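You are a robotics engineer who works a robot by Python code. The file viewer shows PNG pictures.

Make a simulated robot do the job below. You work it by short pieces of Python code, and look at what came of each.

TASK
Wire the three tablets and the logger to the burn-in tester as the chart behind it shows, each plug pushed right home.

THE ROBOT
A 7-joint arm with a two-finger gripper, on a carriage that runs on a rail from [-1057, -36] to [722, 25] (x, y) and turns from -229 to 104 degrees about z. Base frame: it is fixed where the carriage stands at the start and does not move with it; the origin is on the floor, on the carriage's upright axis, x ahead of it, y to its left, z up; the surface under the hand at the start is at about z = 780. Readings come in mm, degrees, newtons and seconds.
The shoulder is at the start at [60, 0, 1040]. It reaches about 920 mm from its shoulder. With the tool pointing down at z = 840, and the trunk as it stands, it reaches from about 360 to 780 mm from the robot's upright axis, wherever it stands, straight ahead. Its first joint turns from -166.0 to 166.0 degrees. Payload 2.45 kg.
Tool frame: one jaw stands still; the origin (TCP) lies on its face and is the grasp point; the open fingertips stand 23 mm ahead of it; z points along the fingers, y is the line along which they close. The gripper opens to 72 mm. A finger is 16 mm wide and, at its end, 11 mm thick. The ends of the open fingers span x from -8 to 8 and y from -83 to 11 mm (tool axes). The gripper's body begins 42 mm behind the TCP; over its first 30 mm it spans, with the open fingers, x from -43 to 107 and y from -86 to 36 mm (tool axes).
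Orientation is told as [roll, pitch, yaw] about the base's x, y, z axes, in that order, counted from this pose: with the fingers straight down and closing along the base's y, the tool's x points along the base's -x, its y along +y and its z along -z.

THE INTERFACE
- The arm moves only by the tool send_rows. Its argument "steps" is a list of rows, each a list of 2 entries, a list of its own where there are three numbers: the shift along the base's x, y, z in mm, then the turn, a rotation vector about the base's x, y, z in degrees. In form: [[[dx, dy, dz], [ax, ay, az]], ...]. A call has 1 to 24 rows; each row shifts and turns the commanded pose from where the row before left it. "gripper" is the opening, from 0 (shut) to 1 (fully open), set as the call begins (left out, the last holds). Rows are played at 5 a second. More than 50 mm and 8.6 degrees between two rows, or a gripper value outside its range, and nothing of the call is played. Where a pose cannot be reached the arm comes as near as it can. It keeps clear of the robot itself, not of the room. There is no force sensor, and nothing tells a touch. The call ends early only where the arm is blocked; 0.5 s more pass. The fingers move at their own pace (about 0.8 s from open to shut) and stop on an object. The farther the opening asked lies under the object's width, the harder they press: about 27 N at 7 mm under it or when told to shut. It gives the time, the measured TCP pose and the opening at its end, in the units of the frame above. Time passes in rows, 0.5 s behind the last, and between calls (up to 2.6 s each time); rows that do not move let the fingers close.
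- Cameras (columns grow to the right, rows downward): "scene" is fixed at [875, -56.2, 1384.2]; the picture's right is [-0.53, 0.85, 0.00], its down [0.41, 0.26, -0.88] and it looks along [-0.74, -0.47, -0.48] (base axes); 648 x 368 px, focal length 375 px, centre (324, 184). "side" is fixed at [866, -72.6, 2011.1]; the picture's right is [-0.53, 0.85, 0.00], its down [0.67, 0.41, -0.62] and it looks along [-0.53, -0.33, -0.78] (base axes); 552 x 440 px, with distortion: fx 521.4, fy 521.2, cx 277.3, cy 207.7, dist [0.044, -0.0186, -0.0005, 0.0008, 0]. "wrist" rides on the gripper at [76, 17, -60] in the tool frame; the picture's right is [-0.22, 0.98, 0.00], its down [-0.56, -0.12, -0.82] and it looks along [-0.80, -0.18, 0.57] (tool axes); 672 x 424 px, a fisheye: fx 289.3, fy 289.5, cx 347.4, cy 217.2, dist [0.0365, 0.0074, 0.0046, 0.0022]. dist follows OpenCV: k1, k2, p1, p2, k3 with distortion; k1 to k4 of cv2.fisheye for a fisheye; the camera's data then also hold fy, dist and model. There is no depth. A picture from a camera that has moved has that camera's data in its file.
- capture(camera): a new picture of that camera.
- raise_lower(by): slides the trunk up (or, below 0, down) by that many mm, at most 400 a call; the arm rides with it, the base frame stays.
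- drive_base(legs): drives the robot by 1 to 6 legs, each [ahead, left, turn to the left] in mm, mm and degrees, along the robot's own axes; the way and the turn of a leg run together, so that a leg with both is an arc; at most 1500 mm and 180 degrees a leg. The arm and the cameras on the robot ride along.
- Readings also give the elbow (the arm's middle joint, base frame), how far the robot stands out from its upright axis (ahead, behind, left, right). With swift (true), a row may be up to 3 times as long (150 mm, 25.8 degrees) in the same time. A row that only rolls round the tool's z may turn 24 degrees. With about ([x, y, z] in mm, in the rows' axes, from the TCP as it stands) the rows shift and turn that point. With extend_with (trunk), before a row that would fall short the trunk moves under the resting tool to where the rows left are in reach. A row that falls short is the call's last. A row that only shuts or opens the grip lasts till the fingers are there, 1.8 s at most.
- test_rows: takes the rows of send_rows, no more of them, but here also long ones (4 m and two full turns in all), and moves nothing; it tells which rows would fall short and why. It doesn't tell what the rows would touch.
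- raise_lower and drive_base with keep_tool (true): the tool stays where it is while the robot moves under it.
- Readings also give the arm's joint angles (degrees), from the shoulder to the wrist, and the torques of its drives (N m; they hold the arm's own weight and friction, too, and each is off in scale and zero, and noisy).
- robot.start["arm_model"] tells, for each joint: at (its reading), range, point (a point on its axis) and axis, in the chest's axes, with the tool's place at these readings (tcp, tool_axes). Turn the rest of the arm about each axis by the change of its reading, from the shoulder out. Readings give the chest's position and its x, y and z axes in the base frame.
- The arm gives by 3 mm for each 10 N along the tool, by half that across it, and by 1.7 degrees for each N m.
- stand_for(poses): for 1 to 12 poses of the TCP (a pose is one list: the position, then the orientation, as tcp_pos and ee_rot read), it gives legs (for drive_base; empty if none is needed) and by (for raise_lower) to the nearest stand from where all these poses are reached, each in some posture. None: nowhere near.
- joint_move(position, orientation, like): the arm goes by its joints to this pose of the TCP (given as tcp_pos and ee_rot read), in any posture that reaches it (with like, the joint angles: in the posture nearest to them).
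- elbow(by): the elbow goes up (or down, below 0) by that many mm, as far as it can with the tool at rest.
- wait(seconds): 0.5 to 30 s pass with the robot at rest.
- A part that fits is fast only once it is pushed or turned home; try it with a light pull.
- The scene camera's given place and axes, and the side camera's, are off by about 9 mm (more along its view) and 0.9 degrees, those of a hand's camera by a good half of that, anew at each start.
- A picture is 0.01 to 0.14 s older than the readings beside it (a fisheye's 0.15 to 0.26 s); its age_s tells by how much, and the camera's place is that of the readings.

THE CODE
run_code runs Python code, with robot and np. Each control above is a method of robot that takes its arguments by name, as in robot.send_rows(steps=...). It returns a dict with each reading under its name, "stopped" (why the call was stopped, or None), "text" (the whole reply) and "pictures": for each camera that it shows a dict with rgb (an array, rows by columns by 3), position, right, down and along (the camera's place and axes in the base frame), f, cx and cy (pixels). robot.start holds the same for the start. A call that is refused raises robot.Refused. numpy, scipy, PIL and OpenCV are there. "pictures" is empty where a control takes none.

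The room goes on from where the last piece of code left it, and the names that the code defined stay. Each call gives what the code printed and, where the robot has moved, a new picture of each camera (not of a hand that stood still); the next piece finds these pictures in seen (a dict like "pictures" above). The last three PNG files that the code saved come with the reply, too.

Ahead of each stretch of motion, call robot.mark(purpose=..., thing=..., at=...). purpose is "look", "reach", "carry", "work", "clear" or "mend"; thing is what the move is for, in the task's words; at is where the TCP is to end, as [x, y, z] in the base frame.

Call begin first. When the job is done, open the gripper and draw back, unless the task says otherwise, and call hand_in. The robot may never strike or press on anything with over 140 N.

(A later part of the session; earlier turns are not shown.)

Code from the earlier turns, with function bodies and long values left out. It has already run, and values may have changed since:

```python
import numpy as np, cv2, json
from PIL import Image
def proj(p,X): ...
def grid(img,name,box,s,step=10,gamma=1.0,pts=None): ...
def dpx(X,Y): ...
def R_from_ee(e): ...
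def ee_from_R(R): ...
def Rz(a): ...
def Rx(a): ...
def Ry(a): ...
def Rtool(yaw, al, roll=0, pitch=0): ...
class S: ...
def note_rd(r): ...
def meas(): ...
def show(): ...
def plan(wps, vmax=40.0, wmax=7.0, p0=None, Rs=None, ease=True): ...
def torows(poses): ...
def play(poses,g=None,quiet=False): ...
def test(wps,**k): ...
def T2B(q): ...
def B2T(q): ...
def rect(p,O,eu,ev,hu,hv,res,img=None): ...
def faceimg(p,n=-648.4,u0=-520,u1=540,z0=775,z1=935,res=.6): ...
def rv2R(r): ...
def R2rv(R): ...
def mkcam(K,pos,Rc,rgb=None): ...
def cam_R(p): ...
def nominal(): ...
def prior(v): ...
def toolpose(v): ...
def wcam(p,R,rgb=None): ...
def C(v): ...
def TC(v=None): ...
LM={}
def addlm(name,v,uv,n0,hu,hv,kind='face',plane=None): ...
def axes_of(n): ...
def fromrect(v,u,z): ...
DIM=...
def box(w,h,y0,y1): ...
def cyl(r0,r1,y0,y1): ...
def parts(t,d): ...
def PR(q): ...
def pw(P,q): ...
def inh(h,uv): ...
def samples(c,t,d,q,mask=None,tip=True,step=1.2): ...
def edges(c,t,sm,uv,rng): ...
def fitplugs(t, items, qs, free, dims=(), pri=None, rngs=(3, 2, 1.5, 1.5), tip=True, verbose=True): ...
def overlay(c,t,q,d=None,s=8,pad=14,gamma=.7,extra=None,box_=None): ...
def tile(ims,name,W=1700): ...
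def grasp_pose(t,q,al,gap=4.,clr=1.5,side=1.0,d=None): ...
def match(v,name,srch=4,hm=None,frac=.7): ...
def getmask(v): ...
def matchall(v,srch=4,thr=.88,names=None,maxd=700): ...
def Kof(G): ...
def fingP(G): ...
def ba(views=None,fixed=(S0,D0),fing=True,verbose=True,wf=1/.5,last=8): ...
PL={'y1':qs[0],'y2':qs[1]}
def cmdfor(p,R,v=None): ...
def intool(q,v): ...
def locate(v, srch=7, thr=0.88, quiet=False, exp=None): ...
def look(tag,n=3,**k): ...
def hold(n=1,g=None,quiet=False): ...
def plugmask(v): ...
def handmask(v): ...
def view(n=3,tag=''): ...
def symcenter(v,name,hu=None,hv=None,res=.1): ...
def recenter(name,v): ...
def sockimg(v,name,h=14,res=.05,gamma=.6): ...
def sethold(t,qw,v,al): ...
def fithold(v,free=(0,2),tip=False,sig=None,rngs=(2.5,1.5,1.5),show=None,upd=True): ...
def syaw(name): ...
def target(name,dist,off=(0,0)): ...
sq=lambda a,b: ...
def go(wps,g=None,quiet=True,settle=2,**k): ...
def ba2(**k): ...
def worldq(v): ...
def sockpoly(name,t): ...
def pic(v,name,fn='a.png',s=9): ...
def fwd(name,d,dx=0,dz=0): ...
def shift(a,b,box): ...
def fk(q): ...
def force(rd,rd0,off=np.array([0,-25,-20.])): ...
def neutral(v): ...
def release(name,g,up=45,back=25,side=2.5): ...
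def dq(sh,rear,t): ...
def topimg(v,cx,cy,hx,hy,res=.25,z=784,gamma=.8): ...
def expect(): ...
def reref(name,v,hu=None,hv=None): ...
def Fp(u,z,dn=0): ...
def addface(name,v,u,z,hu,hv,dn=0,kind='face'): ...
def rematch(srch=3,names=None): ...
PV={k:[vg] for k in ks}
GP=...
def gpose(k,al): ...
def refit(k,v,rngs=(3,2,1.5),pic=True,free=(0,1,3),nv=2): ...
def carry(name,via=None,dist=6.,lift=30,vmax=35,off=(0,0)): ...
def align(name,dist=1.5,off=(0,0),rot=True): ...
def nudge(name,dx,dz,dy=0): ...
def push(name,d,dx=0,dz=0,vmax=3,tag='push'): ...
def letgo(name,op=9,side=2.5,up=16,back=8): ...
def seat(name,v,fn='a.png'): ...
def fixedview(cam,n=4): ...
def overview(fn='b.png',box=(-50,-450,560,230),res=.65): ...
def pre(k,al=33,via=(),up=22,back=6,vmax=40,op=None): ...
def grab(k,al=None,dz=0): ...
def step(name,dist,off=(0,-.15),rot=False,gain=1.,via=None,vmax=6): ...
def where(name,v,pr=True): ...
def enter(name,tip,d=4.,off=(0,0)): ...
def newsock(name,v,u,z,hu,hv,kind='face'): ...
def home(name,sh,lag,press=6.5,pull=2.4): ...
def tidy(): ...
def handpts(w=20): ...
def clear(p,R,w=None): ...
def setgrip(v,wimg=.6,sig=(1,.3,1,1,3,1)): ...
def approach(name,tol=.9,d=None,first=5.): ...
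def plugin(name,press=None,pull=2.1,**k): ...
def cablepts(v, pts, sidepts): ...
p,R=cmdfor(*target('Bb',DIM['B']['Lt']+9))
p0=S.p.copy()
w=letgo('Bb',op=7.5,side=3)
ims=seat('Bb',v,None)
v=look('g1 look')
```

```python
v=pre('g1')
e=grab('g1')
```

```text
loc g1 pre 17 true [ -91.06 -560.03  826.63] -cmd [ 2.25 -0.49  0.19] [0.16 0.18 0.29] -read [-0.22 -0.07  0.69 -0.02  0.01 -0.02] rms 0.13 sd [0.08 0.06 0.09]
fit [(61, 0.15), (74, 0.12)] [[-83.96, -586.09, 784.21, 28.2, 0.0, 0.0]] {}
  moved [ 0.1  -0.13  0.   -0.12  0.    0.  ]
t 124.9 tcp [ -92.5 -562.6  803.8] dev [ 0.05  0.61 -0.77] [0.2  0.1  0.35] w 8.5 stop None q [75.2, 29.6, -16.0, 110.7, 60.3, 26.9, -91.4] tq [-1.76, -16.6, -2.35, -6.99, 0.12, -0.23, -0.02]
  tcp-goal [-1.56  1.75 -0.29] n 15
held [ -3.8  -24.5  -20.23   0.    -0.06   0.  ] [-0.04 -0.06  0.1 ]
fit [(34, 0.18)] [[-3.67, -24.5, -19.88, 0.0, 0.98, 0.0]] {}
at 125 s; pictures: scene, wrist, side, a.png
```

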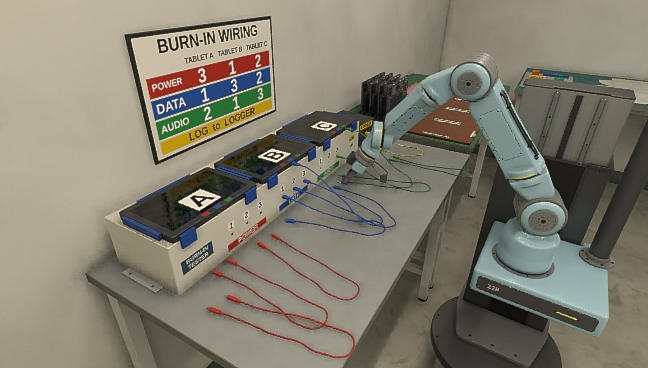

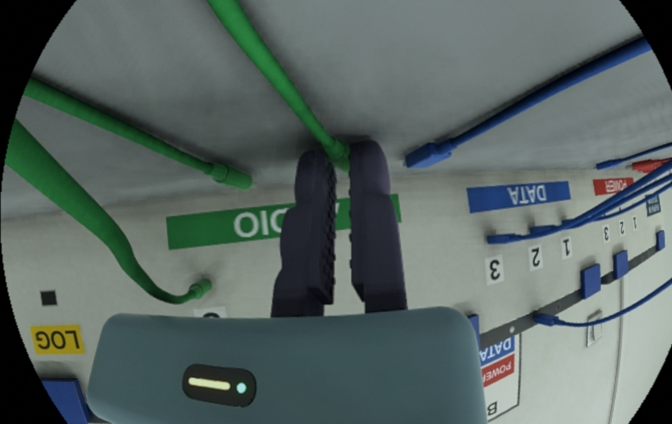

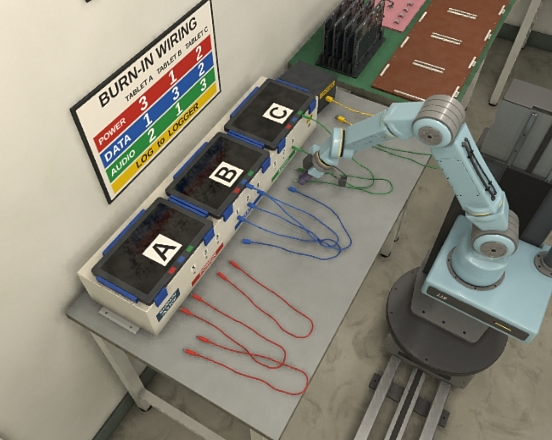

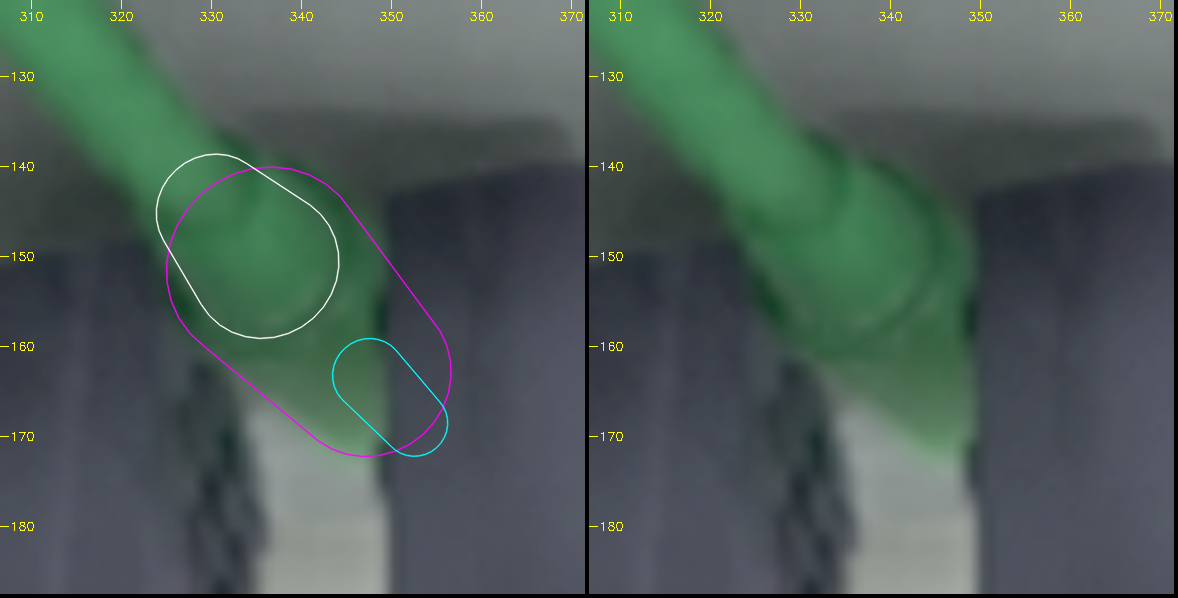

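```python
for t in 'GBR': GP[t]['side']=1.4
BIAS={('G','tab'):(-.22,.6),('G','face'):(.15,-.4),('B','tab'):(-.2,.8),('B','face'):(-.12,.55),('R','tab'):(-.15,.4),('R','face'):(.1,-.3),('Y','face'):(0,0)}
def regrip(v,name,w=.75):
    h=S.held; q=fithold(v,free=(0,2,4),sig=[1,.3,1,1,4,1],upd=False); b=BIAS[h['t'],LM[name]['kind']]; q[2]+=b[0]; q[4]+=b[1]
    h['q']=w*q+(1-w)*h['q']; v['held']=dict(h)
def step(name,dist,off=(0,-.15),rot=False,gain=1.,via=None,vmax=6):
    t=S.held['t']; v=S.views[-1]; pt,Rt=target(name,DIM[t]['Lt']+dist,off); p,R=cmdfor(pt,Rt); Rw=Rz(syaw(name))
    if not rot:
        tip,sh,e=where(name,v,False); p=S.p+Rw@np.array([(off[0]-tip[0])*gain,dist-tip[1],(off[1]-tip[2])*gain]); R=S.R
    go(([(p+Rw@[0,via,0],R)] if via else [])+[(p,R)],vmax=vmax,settle=3); v=look(name+' %g'%dist,quiet=True); S.rd0=S.rd; S.bias=v['tp']-S.p
    print('step',dist,'bias',S.bias.round(2),'n',len(v['obs'])); regrip(v,name); return where(name,v)
S.tmouth=S.rd['time_s']+.1
p,R=cmdfor(*target('Bg',14+9)); p0=S.p.copy()
v=carry('Bg',dist=9,via=[(p0+[3,0,60],S.R),(p+[-25,18,0],R),(p+[0,12,0],R)],vmax=35); regrip(v,'Bg',.9); where('Bg',v); pic(v,'Bg',s=10)
print(clear(*target('Bg',0),w=8.5))
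```

```text
t 127.4 tcp [  70.9 -591.9  937.1] dev [ 0.33  2.4  -1.27] [0.03 0.06 0.21] w 8.5 stop None q [30.8, 38.2, -56.5, 85.2, 22.0, 47.7, -16.3] tq [-0.62, -17.55, -6.62, -7.74, -0.18, -0.57, -0.05]
loc Bg 9 29 true [  71.3  -592.6   936.14] -cmd [ 0.73  1.7  -2.23] [0.15 0.1  0.35] -read [ 0.25  0.54 -0.35  0.02  0.    0.02] rms 0.11 sd [0.05 0.04 0.04]
fit [(37, 0.16)] [[-3.88, -24.5, -19.41, 0.0, -1.4, 0.0]] {}
   tip [ 0.63 10.31 -1.33] shoulder [ 0.62 24.31 -1.53] yaw,pitch,roll [ 0.01 -0.81  0.12]
{'Bb': 15.3, 'face': 4.3}
at 128 s; pictures: scene, wrist, side, a.png
```

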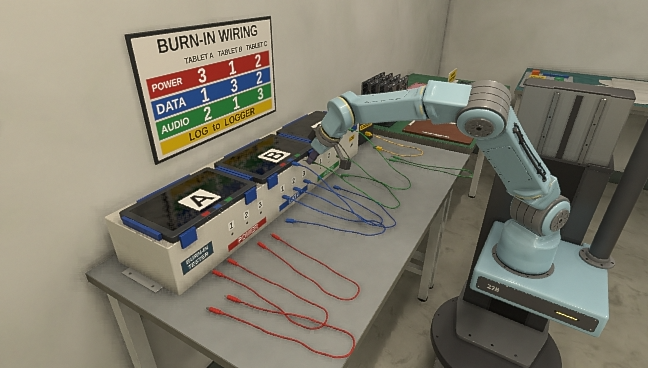

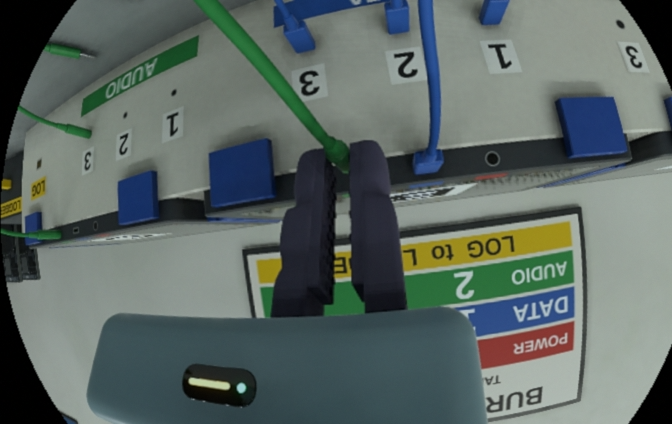

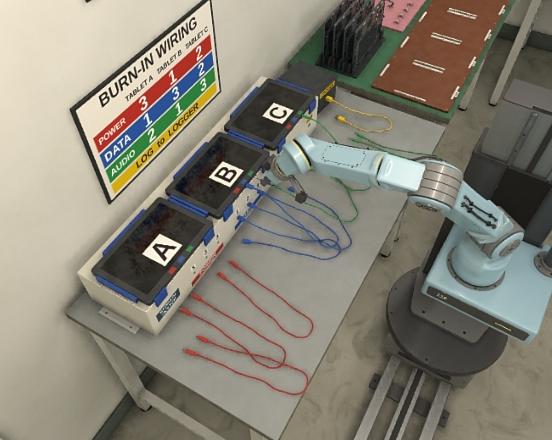

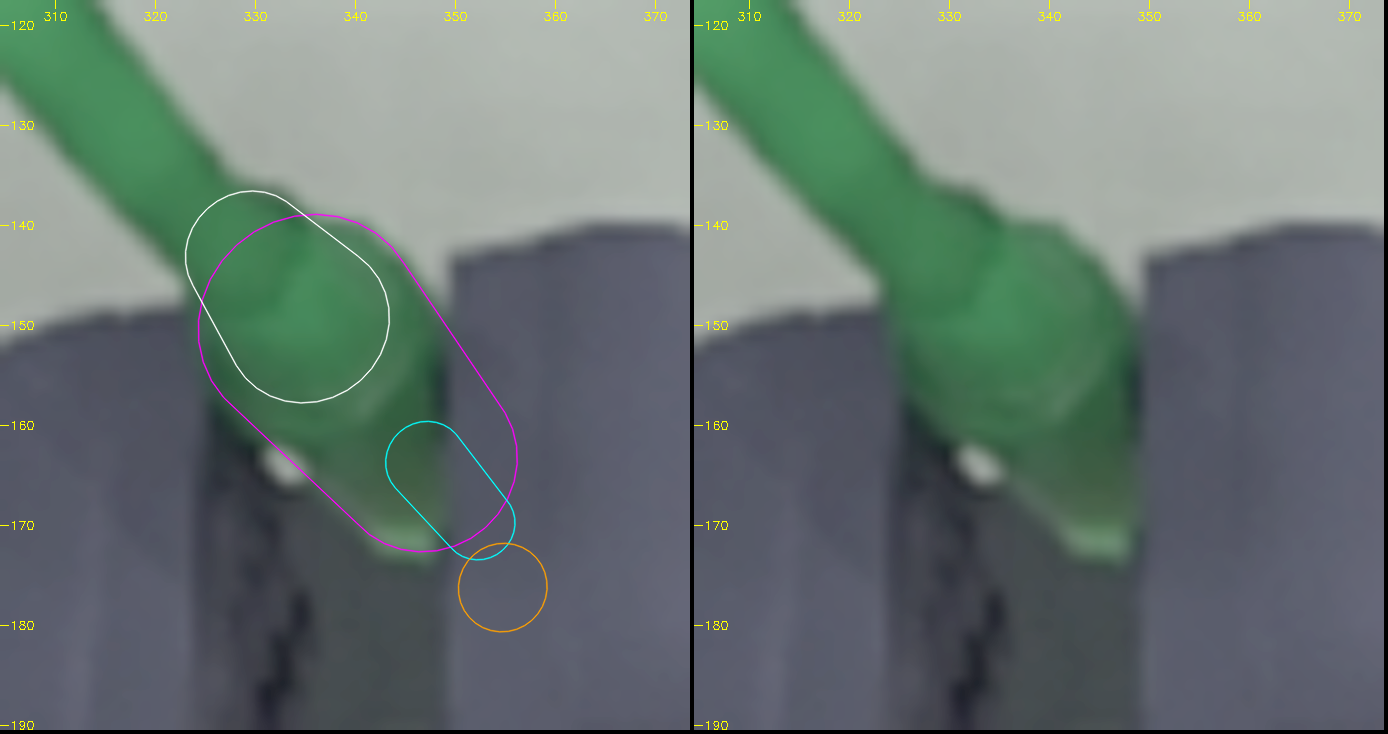

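```python
ok=plugin('Bg'); print(ok)
```

```text
step 5.0 bias [-0.55  1.84 -0.9 ] n 26
fit [(37, 0.15)] [[-3.89, -24.5, -19.38, 0.0, -1.39, 0.0]] {}
   tip [-1.24  5.14  1.4 ] shoulder [-1.25 19.14  1.35] yaw,pitch,roll [ 0.05 -0.18 -0.05]
step 1.5 bias [-0.63  1.69 -1.07] n 26
fit [(37, 0.14)] [[-3.86, -24.5, -19.38, 0.0, -1.39, 0.0]] {}
   tip [-0.1   1.36 -0.26] shoulder [-0.1  15.36 -0.3 ] yaw,pitch,roll [ 0.01 -0.17 -0.03]
in lag [-0.63  0.03  0.07] F [-1.9 -1.8  0.4]
   tip [-0.56 -3.94 -0.13] shoulder [-0.59 10.06 -0.15] yaw,pitch,roll [ 0.11 -0.09 -0.1 ]
fit [(38, 0.17)] [[-3.85, -24.5, -19.28, 0.0, -1.79, 0.0]] {}
home lag [-0.36  4.19  0.45] F [  3.5 -19.4   2.8] w 8.5
   tip [ -0.02 -15.98  -0.24] shoulder [ 0.06 -1.98 -0.05] yaw,pitch,roll [-0.33  0.78 -0.04]
   tab res {'Cb': [0.2, -0.1], 'Br': [0.5, -0.1]}
fit [(39, 0.14)] [[-4.2, -24.5, -19.45, 0.0, -2.87, 0.0]] {}
pull lag [-0.53 -1.86  0.2 ] F [ 2.1 -2.1  3.6] w 8.5
   tip [ -0.08 -15.97  -0.08] shoulder [-0.05 -1.97 -0.04] yaw,pitch,roll [-0.15  0.15 -0.01]
HOLDS
True
at 133 s; pictures: scene, wrist, side, a.png
```

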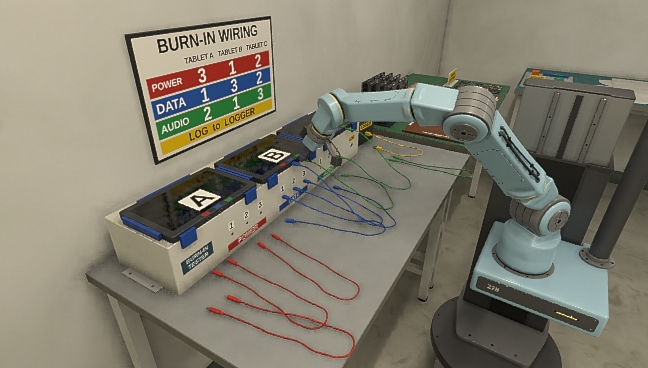

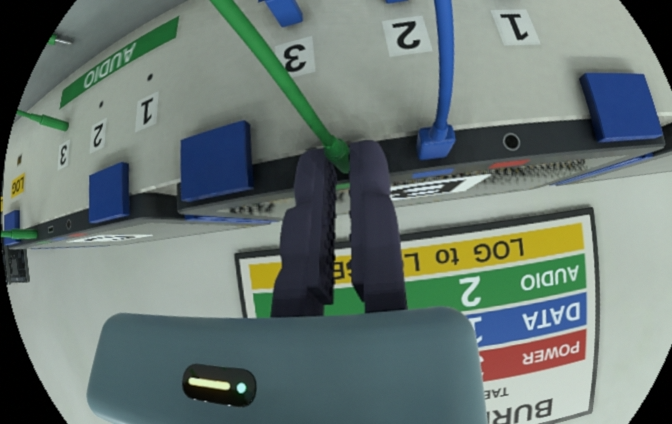

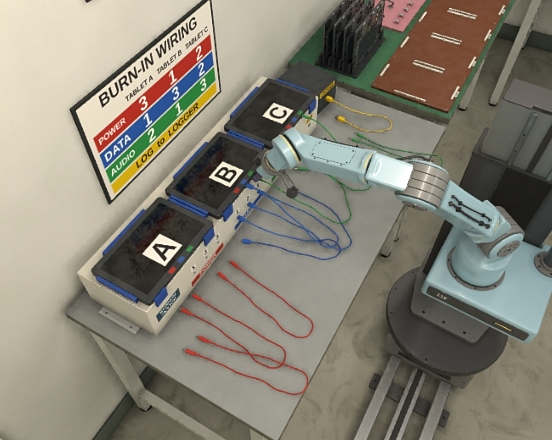

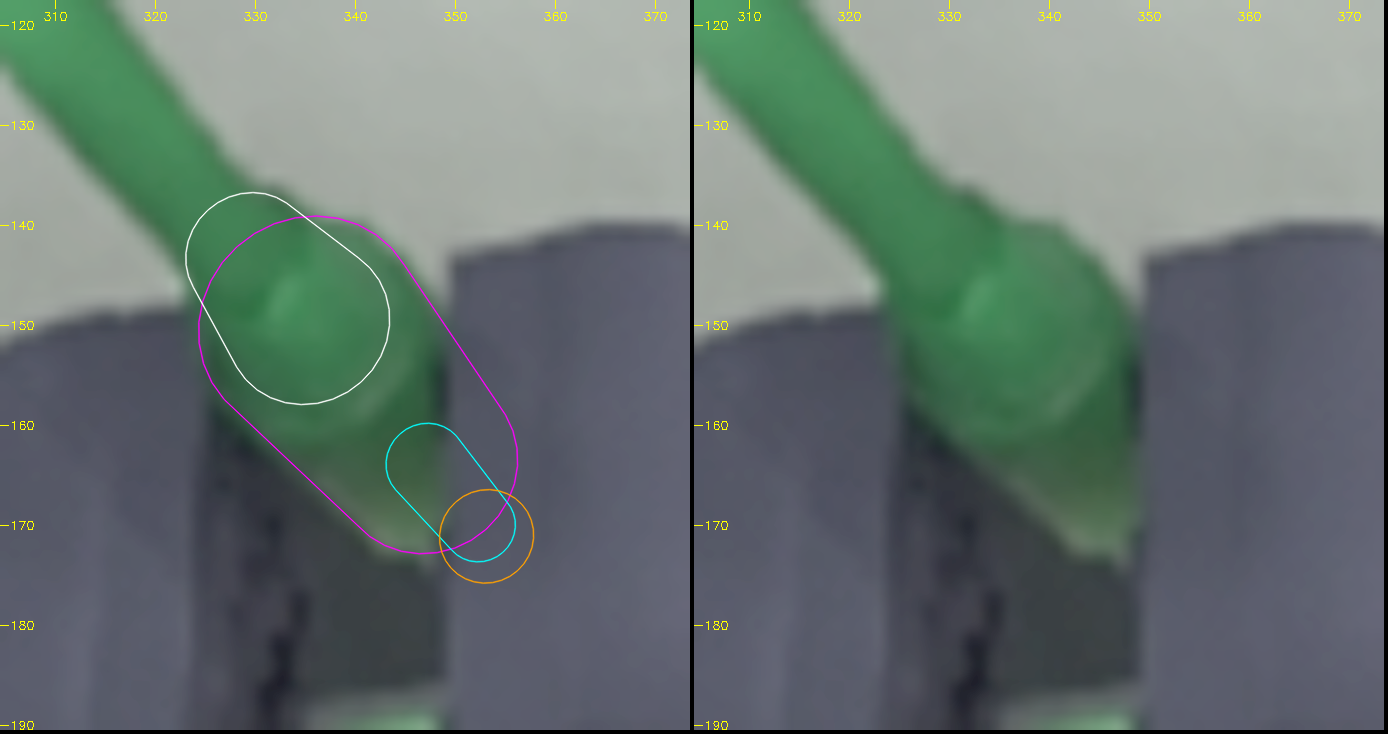

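```python
print({k:np.round(v,1).tolist() for k,v in PL.items()})
print(S.p,S.G, DIM)
overview(box=(-100,-500,330,200),res=0.5)
```

```text
{'y1': [-407.3, -606.3, 785.6, 2.3, 0.0, 0.0], 'y2': [-454.7, -608.0, 786.0, -0.9, 0.0, 0.0], 'g3': [-242.1, -570.4, 784.2, 6.5, 0.0, 0.0], 'g4': [-291.1, -572.5, 784.3, 5.4, 0.0, 0.0], 'g1': [-84.0, -586.1, 784.2, 28.2, 0.0, 0.0], 'g2': [-128.7, -608.6, 784.3, 22.4, 0.0, 0.0], 'b1': [192.9, -602.9, 783.6, 22.9, 0.0, 0.0], 'b2': [146.3, -619.2, 783.6, 19.2, 0.0, 0.0], 'b3': [82.5, -595.4, 783.6, -23.6, 2.7, 0.0], 'b4': [33.3, -586.4, 783.6, -8.1, 0.0, 0.0], 'b5': [0.6, -591.5, 783.6, -0.9, 0.0, 0.0], 'b6': [-47.3, -590.3, 783.6, -0.1, 0.0, 0.0]}
[  72.66327172 -619.05568424  938.85448778] {'fy': 1.9730159397341178, 'fn': -642.6023749721202, 'tabn': -643.5438386561924, 'ly': -4.979322997844716, 'ln': -709.1915010578663, 'cn': -893.0505257922722, 'zs': 835.121765426976, 'zt': 918.057082936808, 'ztop': 926.1463563437507, 'zb': -31.60113250105631, 'hx': 7.3618160571511595, 'py': 0.8525406246980697, 'zf': 22.75879175072992, 'df': -3.3371388453195465e-06, 'dcx': 1.8937406020894586e-06, 'dcy': 3.268097838858308e-06, 'dk': -2.463599467044911e-09} {'Y': {'w': np.float64(13.355636056517582), 'h': np.float64(11.009136514924846), 'L': np.float64(20.930958451561228), 'tw': np.float64(11.536422615724115), 'th': np.float64(7.314531241340264), 'Lt': np.float64(11.618391440807558), 'rb': np.float64(2.7401343031789684), 'rb2': np.float64(2.3494583385319032), 'Lb': np.float64(8.869326957808873)}, 'B': {'w': 11.7, 'h': 6.0, 'L': 21.1, 'tw': 8.3, 'th': 2.5, 'Lt': 6.4, 'rb': np.float64(2.850692960794319), 'rb2': np.float64(2.1960595417287156), 'Lb': np.float64(8.954757434941913)}, 'G': {'w': 8.0, 'L': np.float64(22.999498286142323), 'tw': 3.5, 'Lt': 14.0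, 'rb': np.float64(2.959236759542802), 'rb2': np.float64(2.083597184130483), 'Lb': np.float64(8.838256025185258)}, 'R': {'w': 10.0, 'L': 24.0, 'tw': 5.5, 'Lt': 10.0, 'rb': 3.2, 'rb2': 2.6, 'Lb': 9.0}}
at 133 s; pictures: b.png
```

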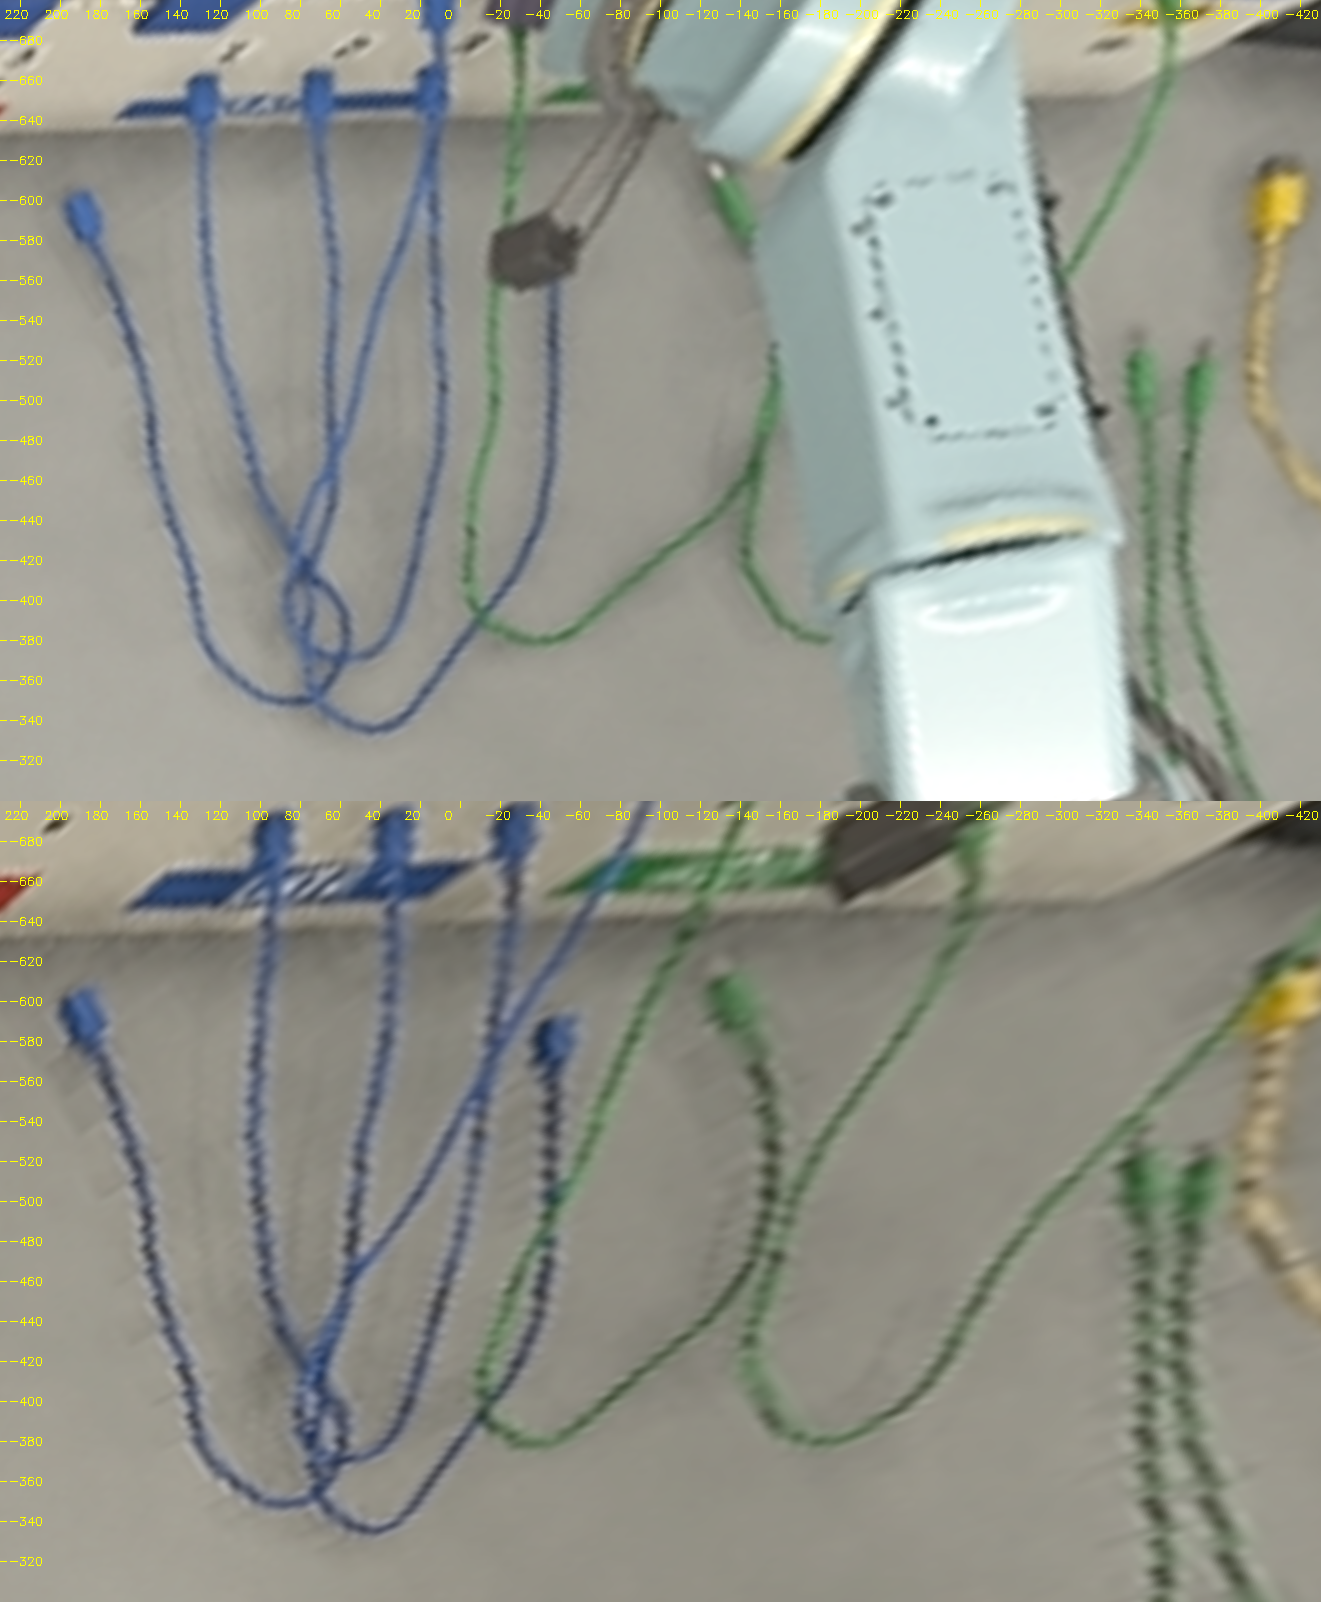

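```python
gp,gR=gpose('g2',33); print(gp, clear(gp,gR,w=17), clear(gp+[0,0,22],gR,w=17),GP)
```

```text
[-132.31541877 -585.50516418  804.79679881] {'A3': 22.7, 'face': 34.2} {'A3': 12.7, 'Cg': 23.6, 'face': 34.2} {'G': {'gap': 3.5, 'clr': 0.9, 'side': 1.4, 'op': 9}, 'B': {'gap': 3.0, 'clr': 0.9, 'side': 1.4, 'op': 7.5}, 'R': {'gap': 3.5, 'clr': 1.0, 'side': 1.4, 'op': 9}, 'Y': {'gap': 4, 'clr': 1.8, 'side': 1.0, 'op': 10}}
at 133 s; pictures: none, as the robot has not moved
```

```python
w=letgo('Bg',op=9,side=3)
go(w+[(S.p+[-35,48,38],Rtool(5,27))],vmax=30,settle=3); v=look('Bg out'); seat('Bg',v)
gp,gR=gpose('g2',33)
for a in np.linspace(0,1,6):
    p=(1-a)*S.p+a*np.array([-95,-560,880]); print(p.round(),clear(p,Rtool(5+14*a,27+5*a),w=17))
for a in np.linspace(0,1,6):
    p=(1-a)*np.array([-95,-560,880])+a*(gp+[-2,6,22]); print(p.round(),clear(p,Rtool(19+3*a,33),w=17))
```

```text
loc Bg out 37 true [  39.63 -570.83  977.12] -cmd [-0.17  1.35  0.26] [ 0.18 -0.05  0.36] -read [ 0.28  1.22 -0.07  0.02 -0.01  0.1 ] rms 0.16 sd [0.06 0.05 0.05]
seat Bg [ 0.02 -0.9   0.  ] yaw -0.3 n [52]
[  40. -572.  977.] {'face': None}
[  13. -570.  957.] {'face': None}
[ -14. -567.  938.] {'face': 54.0}
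[ -41. -565.  919.] {'face': 55.9}
[ -68. -562.  899.] {'face': 57.8}
[ -95. -560.  880.] {'face': 59.9}
[ -95. -560.  880.] {'face': 59.6}
[-103. -564.  869.] {'face': 55.8}
[-111. -568.  859.] {'face': 51.9}
[-119. -572.  848.] {'A3': 25.9, 'face': 48.1}
[-126. -576.  837.] {'A3': 19.4, 'Cg': 28.7, 'face': 44.2}
[-134. -580.  827.] {'A3': 17.6, 'Cg': 29.2, 'face': 40.4}
at 135 s; pictures: scene, wrist, side, a.png
```

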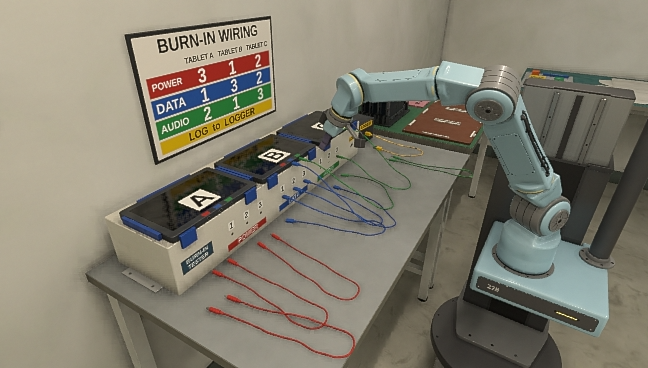

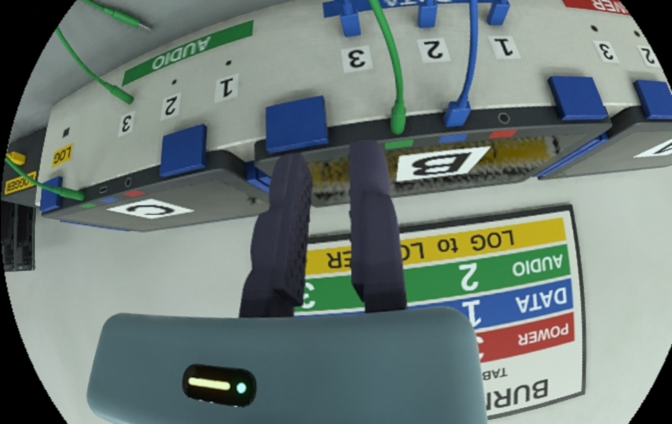

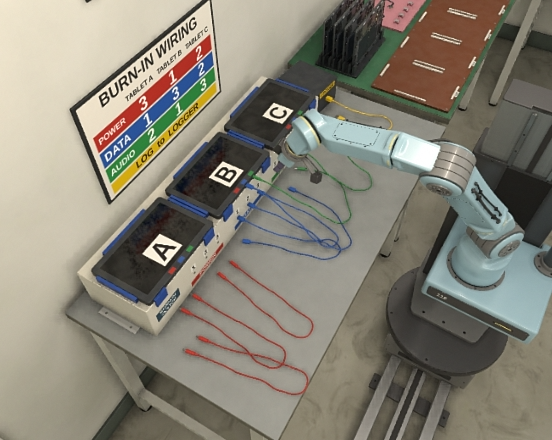

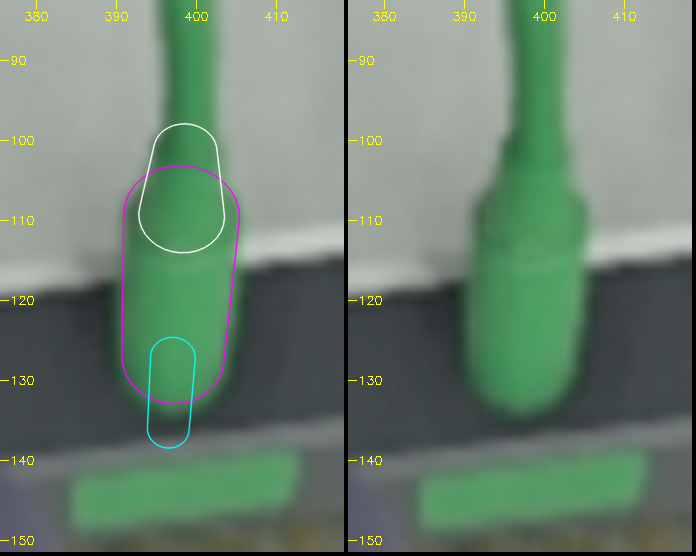

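```python
S.thing='green audio plug for AUDIO 1'
PV['g2']=[]
v=pre('g2',via=[([-95,-560,880],Rtool(19,32))])
gp,gR=gpose('g2',33); print(gp, clear(gp,gR,w=17))
```

```text
loc g2 pre 20 true [-135.55 -579.53  824.34] -cmd [-1.12  1.78 -2.19] [ 0.03 -0.02  0.3 ] -read [ 0.59 -1.1  -0.74  0.07  0.05  0.09] rms 0.12 sd [0.07 0.05 0.05]
fit [(69, 0.0)] [[-129.91, -610.26, 784.25, 23.67, 0.0, 0.0]] {}
  moved [-1.26 -1.68  0.    1.29  0.    0.  ]
[-134.09262646 -587.27051699  804.79679881] {'A3': 20.7, 'face': 31.1}
at 138 s; pictures: scene, wrist, side, a.png
```

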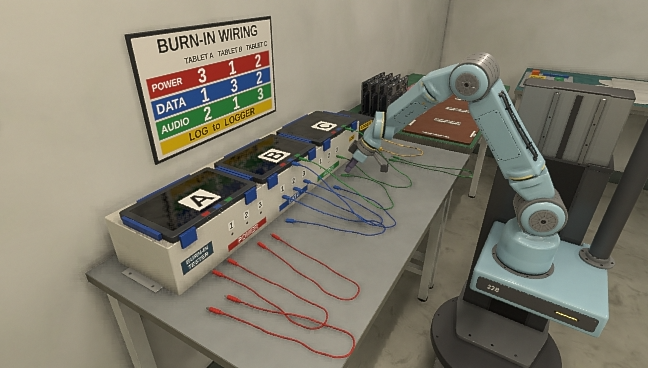

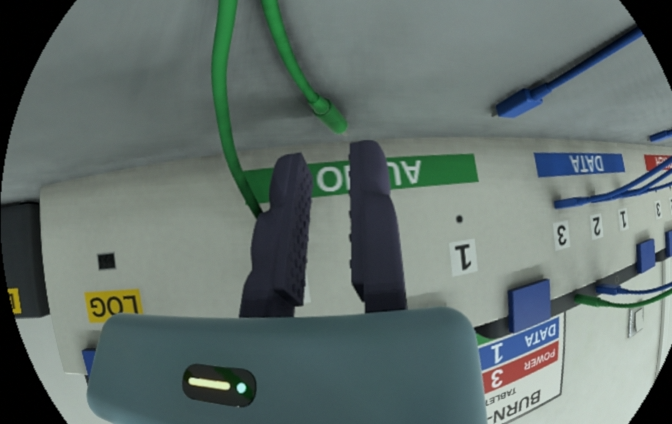

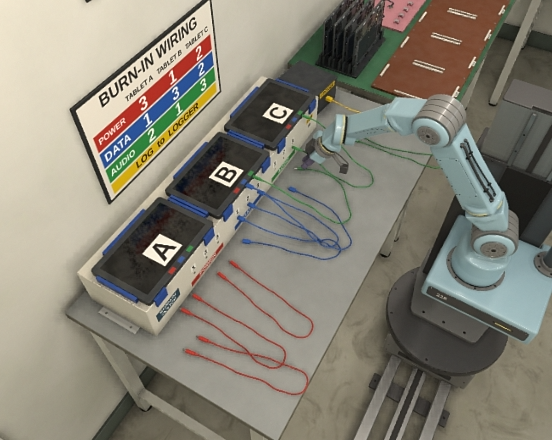

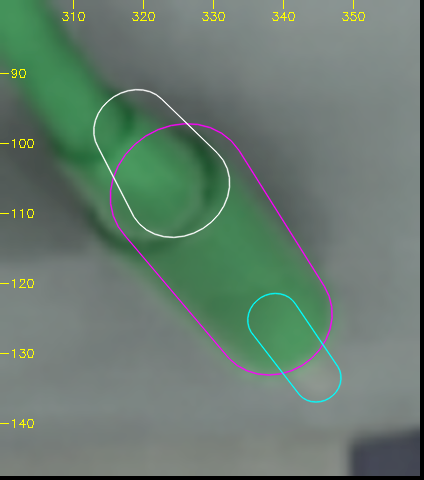

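```python
ims=[]
for dy,dx in [(0,0),(4,-.5),(8,-.5),(-4,-1),(2,-1.5)]:
    q=PL['g2']+[dx,0,0,dy,0,0]
    qs,_=fitplugs('G',[(C(v),getmask(v),0)],[q],(0,1,3),tip=False,rngs=(5,3,2,1.5))
    print('  nz',(S.fitdata[0][6]>0).sum())
    ims.append(overlay(C(v),'G',qs[0],s=7,box_=(300,80,360,145))[0])
tile(ims[:3],'a.png')
```

```text
fit [(73, 0.14)] [[-129.85, -610.32, 784.25, 26.76, 0.0, 0.0]] {}
  nz 71
fit [(73, 0.14)] [[-129.85, -610.32, 784.25, 26.76, 0.0, 0.0]] {}
  nz 71
fit [(73, 0.14)] [[-129.85, -610.32, 784.25, 26.76, 0.0, 0.0]] {}
  nz 71
fit [(73, 0.14)] [[-129.85, -610.32, 784.25, 26.76, 0.0, 0.0]] {}
  nz 71
fit [(73, 0.14)] [[-129.85, -610.32, 784.25, 26.76, 0.0, 0.0]] {}
  nz 71
at 138 s; pictures: a.png
```

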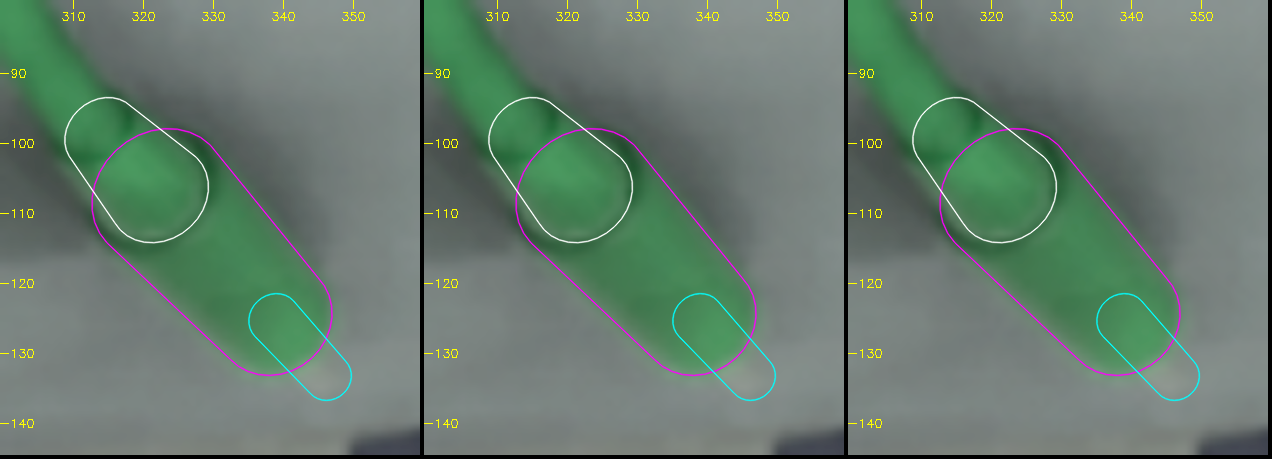

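```python
PL['g2']=qs[0]
refit.__defaults__=((5,3,2,1.5),)+refit.__defaults__[1:]
gp,gR=gpose('g2',33); c=clear(gp,gR,w=17); print(c, clear(gp+[0,0,15],gR,w=17))
assert c['A3']>10
e=grab('g2')
```

```text
{'A3': 19.1, 'face': 26.5} {'A3': 11.5, 'Cg': 20.8, 'face': 26.5}
t 139.9 tcp [-136.  -588.6  804.6] dev [-1.86  0.77 -2.39] [ 0.18  0.34 -0.02] w 8.6 stop None q [78.0, 32.5, -19.4, 105.4, 56.3, 32.4, -91.5] tq [-0.93, -18.12, -2.95, -7.25, 0.26, -0.09, -0.08]
  tcp-goal [-1.8  -0.7   0.02] n 16
held [ -3.8  -22.17 -20.44   0.    -0.33   0.  ] [ 0.23 -0.33 -0.17]
fit [(40, 0.17)] [[-3.88, -22.17, -20.2, 0.0, -0.98, 0.0]] {}
at 140 s; pictures: scene, wrist, side, a.png
```

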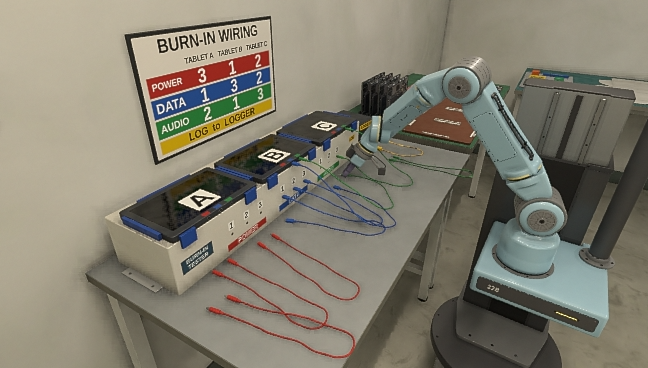

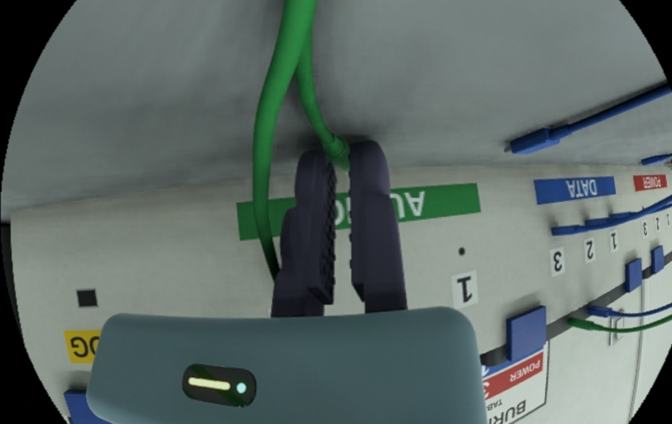

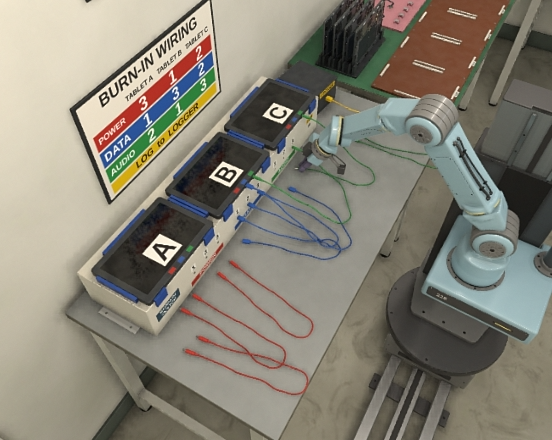

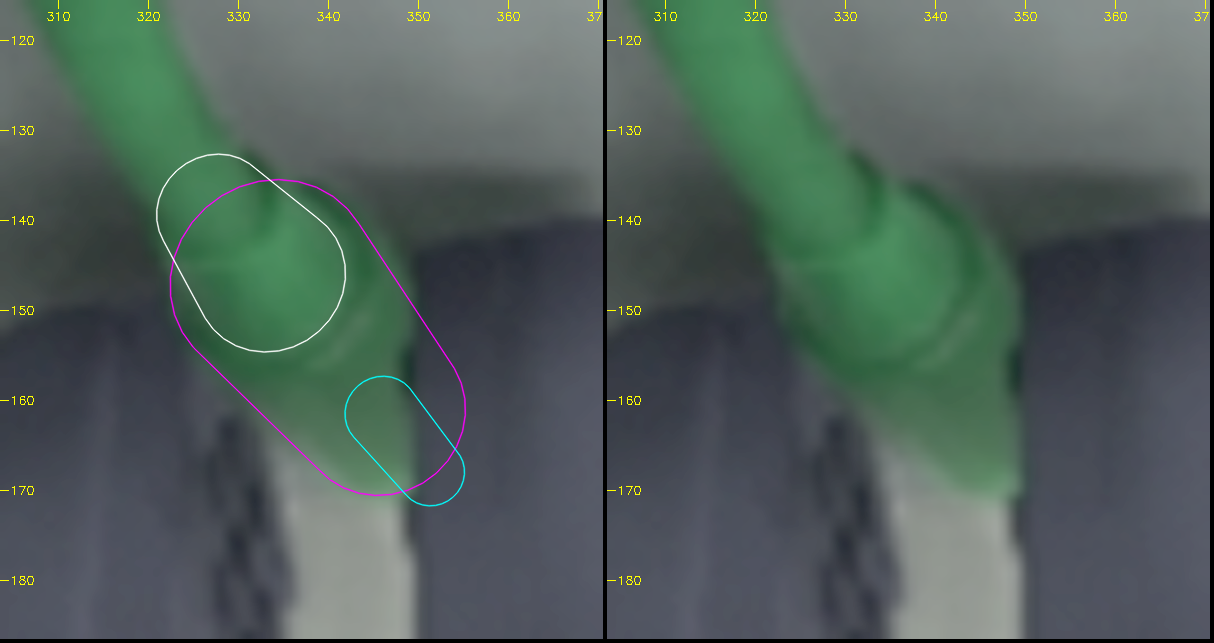

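```python
S.tmouth=S.rd['time_s']+.1
name='A1'; p,R=cmdfor(*target(name,DIM['G']['Lt']+9)); print(p,clear(p,R,w=8))
v=carry(name,dist=9,via=[(S.p+[5,2,14],S.R),(S.p+[35,8,38],Rtool(16,33)),(p+[-3,12,0],R)])
regrip(v,name,.9); where(name,v); pic(v,name)
```

```text
[ -45.87101935 -599.86690623  857.87409544] {'face': 25.4}
t 141.8 tcp [ -47.7 -598.3  857. ] dev [-1.83  1.57 -0.87] [0.02 0.06 0.05] w 8.6 stop None q [45.7, 35.7, -46.6, 99.7, 41.0, 31.4, -38.1] tq [-0.89, -17.02, -5.21, -7.3, 0.03, -0.55, -0.07]
loc A1 9 25 true [ -46.56 -599.3   857.21] -cmd [-0.69  0.57 -0.66] [ 0.07 -0.01  0.25] -read [ 0.34 -0.11 -0.07  0.01  0.01  0.09] rms 0.06 sd [0.04 0.05 0.04]
fit [(40, 0.12)] [[-3.81, -22.17, -20.08, 0.0, -1.48, 0.0]] {}
   tip [1.88 9.05 2.49] shoulder [ 1.84 23.04  2.08] yaw,pitch,roll [ 0.17 -1.68 -0.16]
at 142 s; pictures: scene, wrist, side, a.png
```

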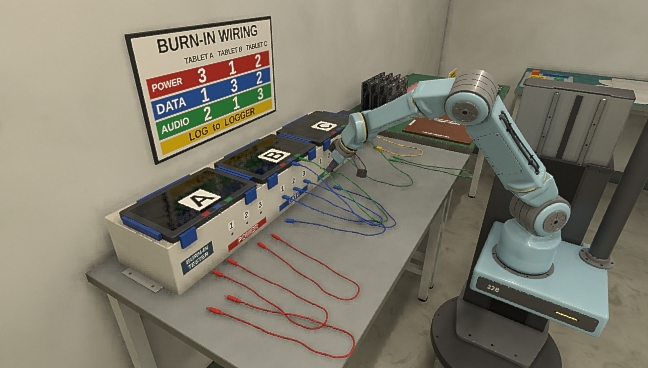

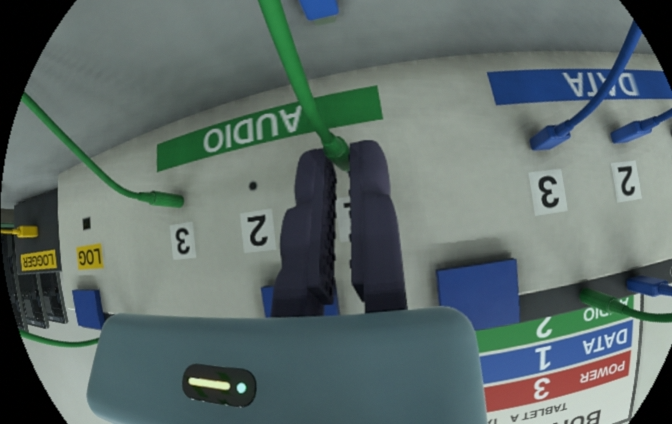

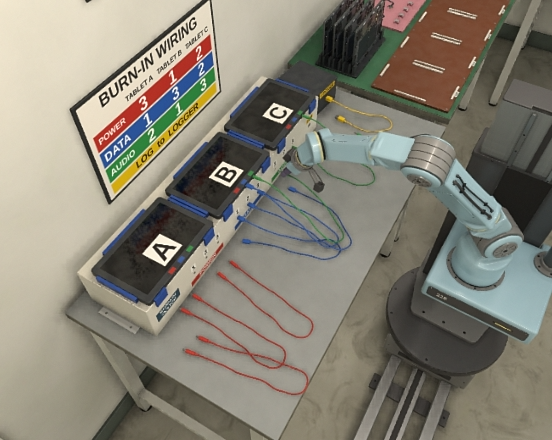

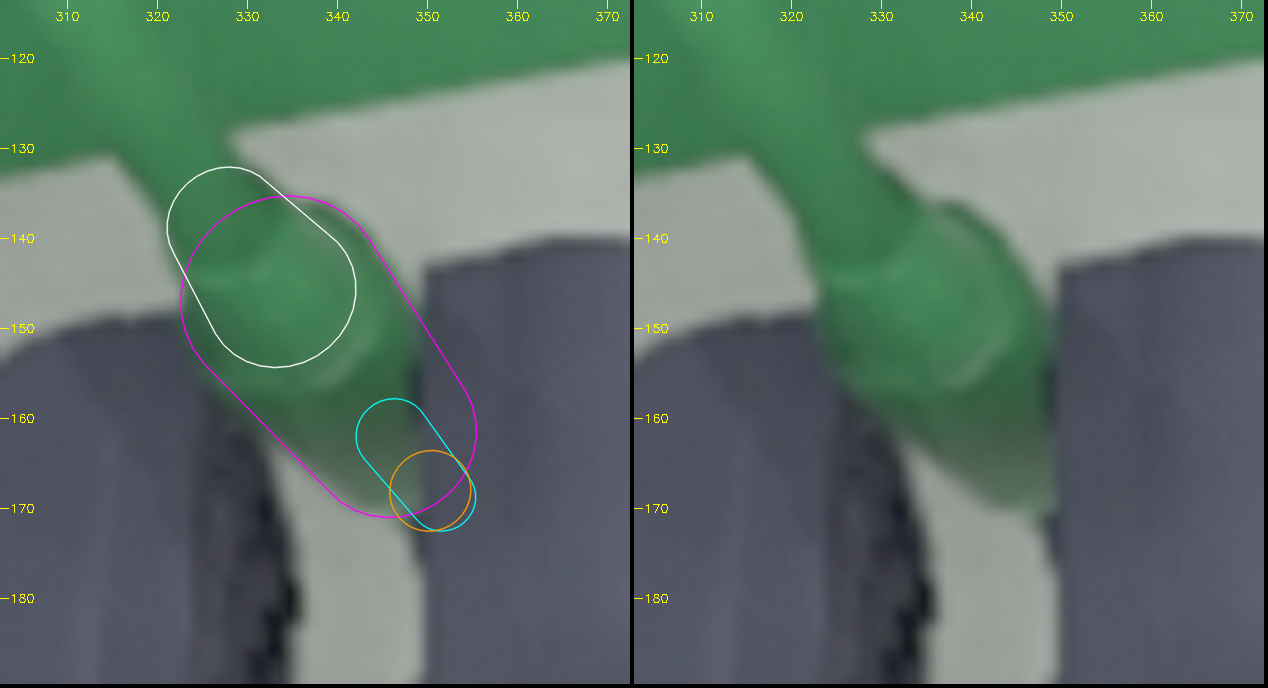

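```python
ok=plugin('A1'); print(ok)
```

```text
step 5.0 bias [-1.17  0.73  0.24] n 25
fit [(40, 0.2)] [[-3.82, -22.17, -20.14, 0.0, -1.29, 0.0]] {}
   tip [-0.41  5.12  0.87] shoulder [-0.46 19.12  0.85] yaw,pitch,roll [ 0.17 -0.1   0.13]
step 1.5 bias [-1.36  0.96 -1.29] n 25
fit [(40, 0.18)] [[-3.81, -22.17, -20.09, 0.0, -1.45, 0.0]] {}
   tip [-0.18  1.74 -1.56] shoulder [-0.22 15.74 -1.62] yaw,pitch,roll [ 0.2  -0.21  0.16]
off line
False
at 144 s; pictures: scene, wrist, side, a.png
```

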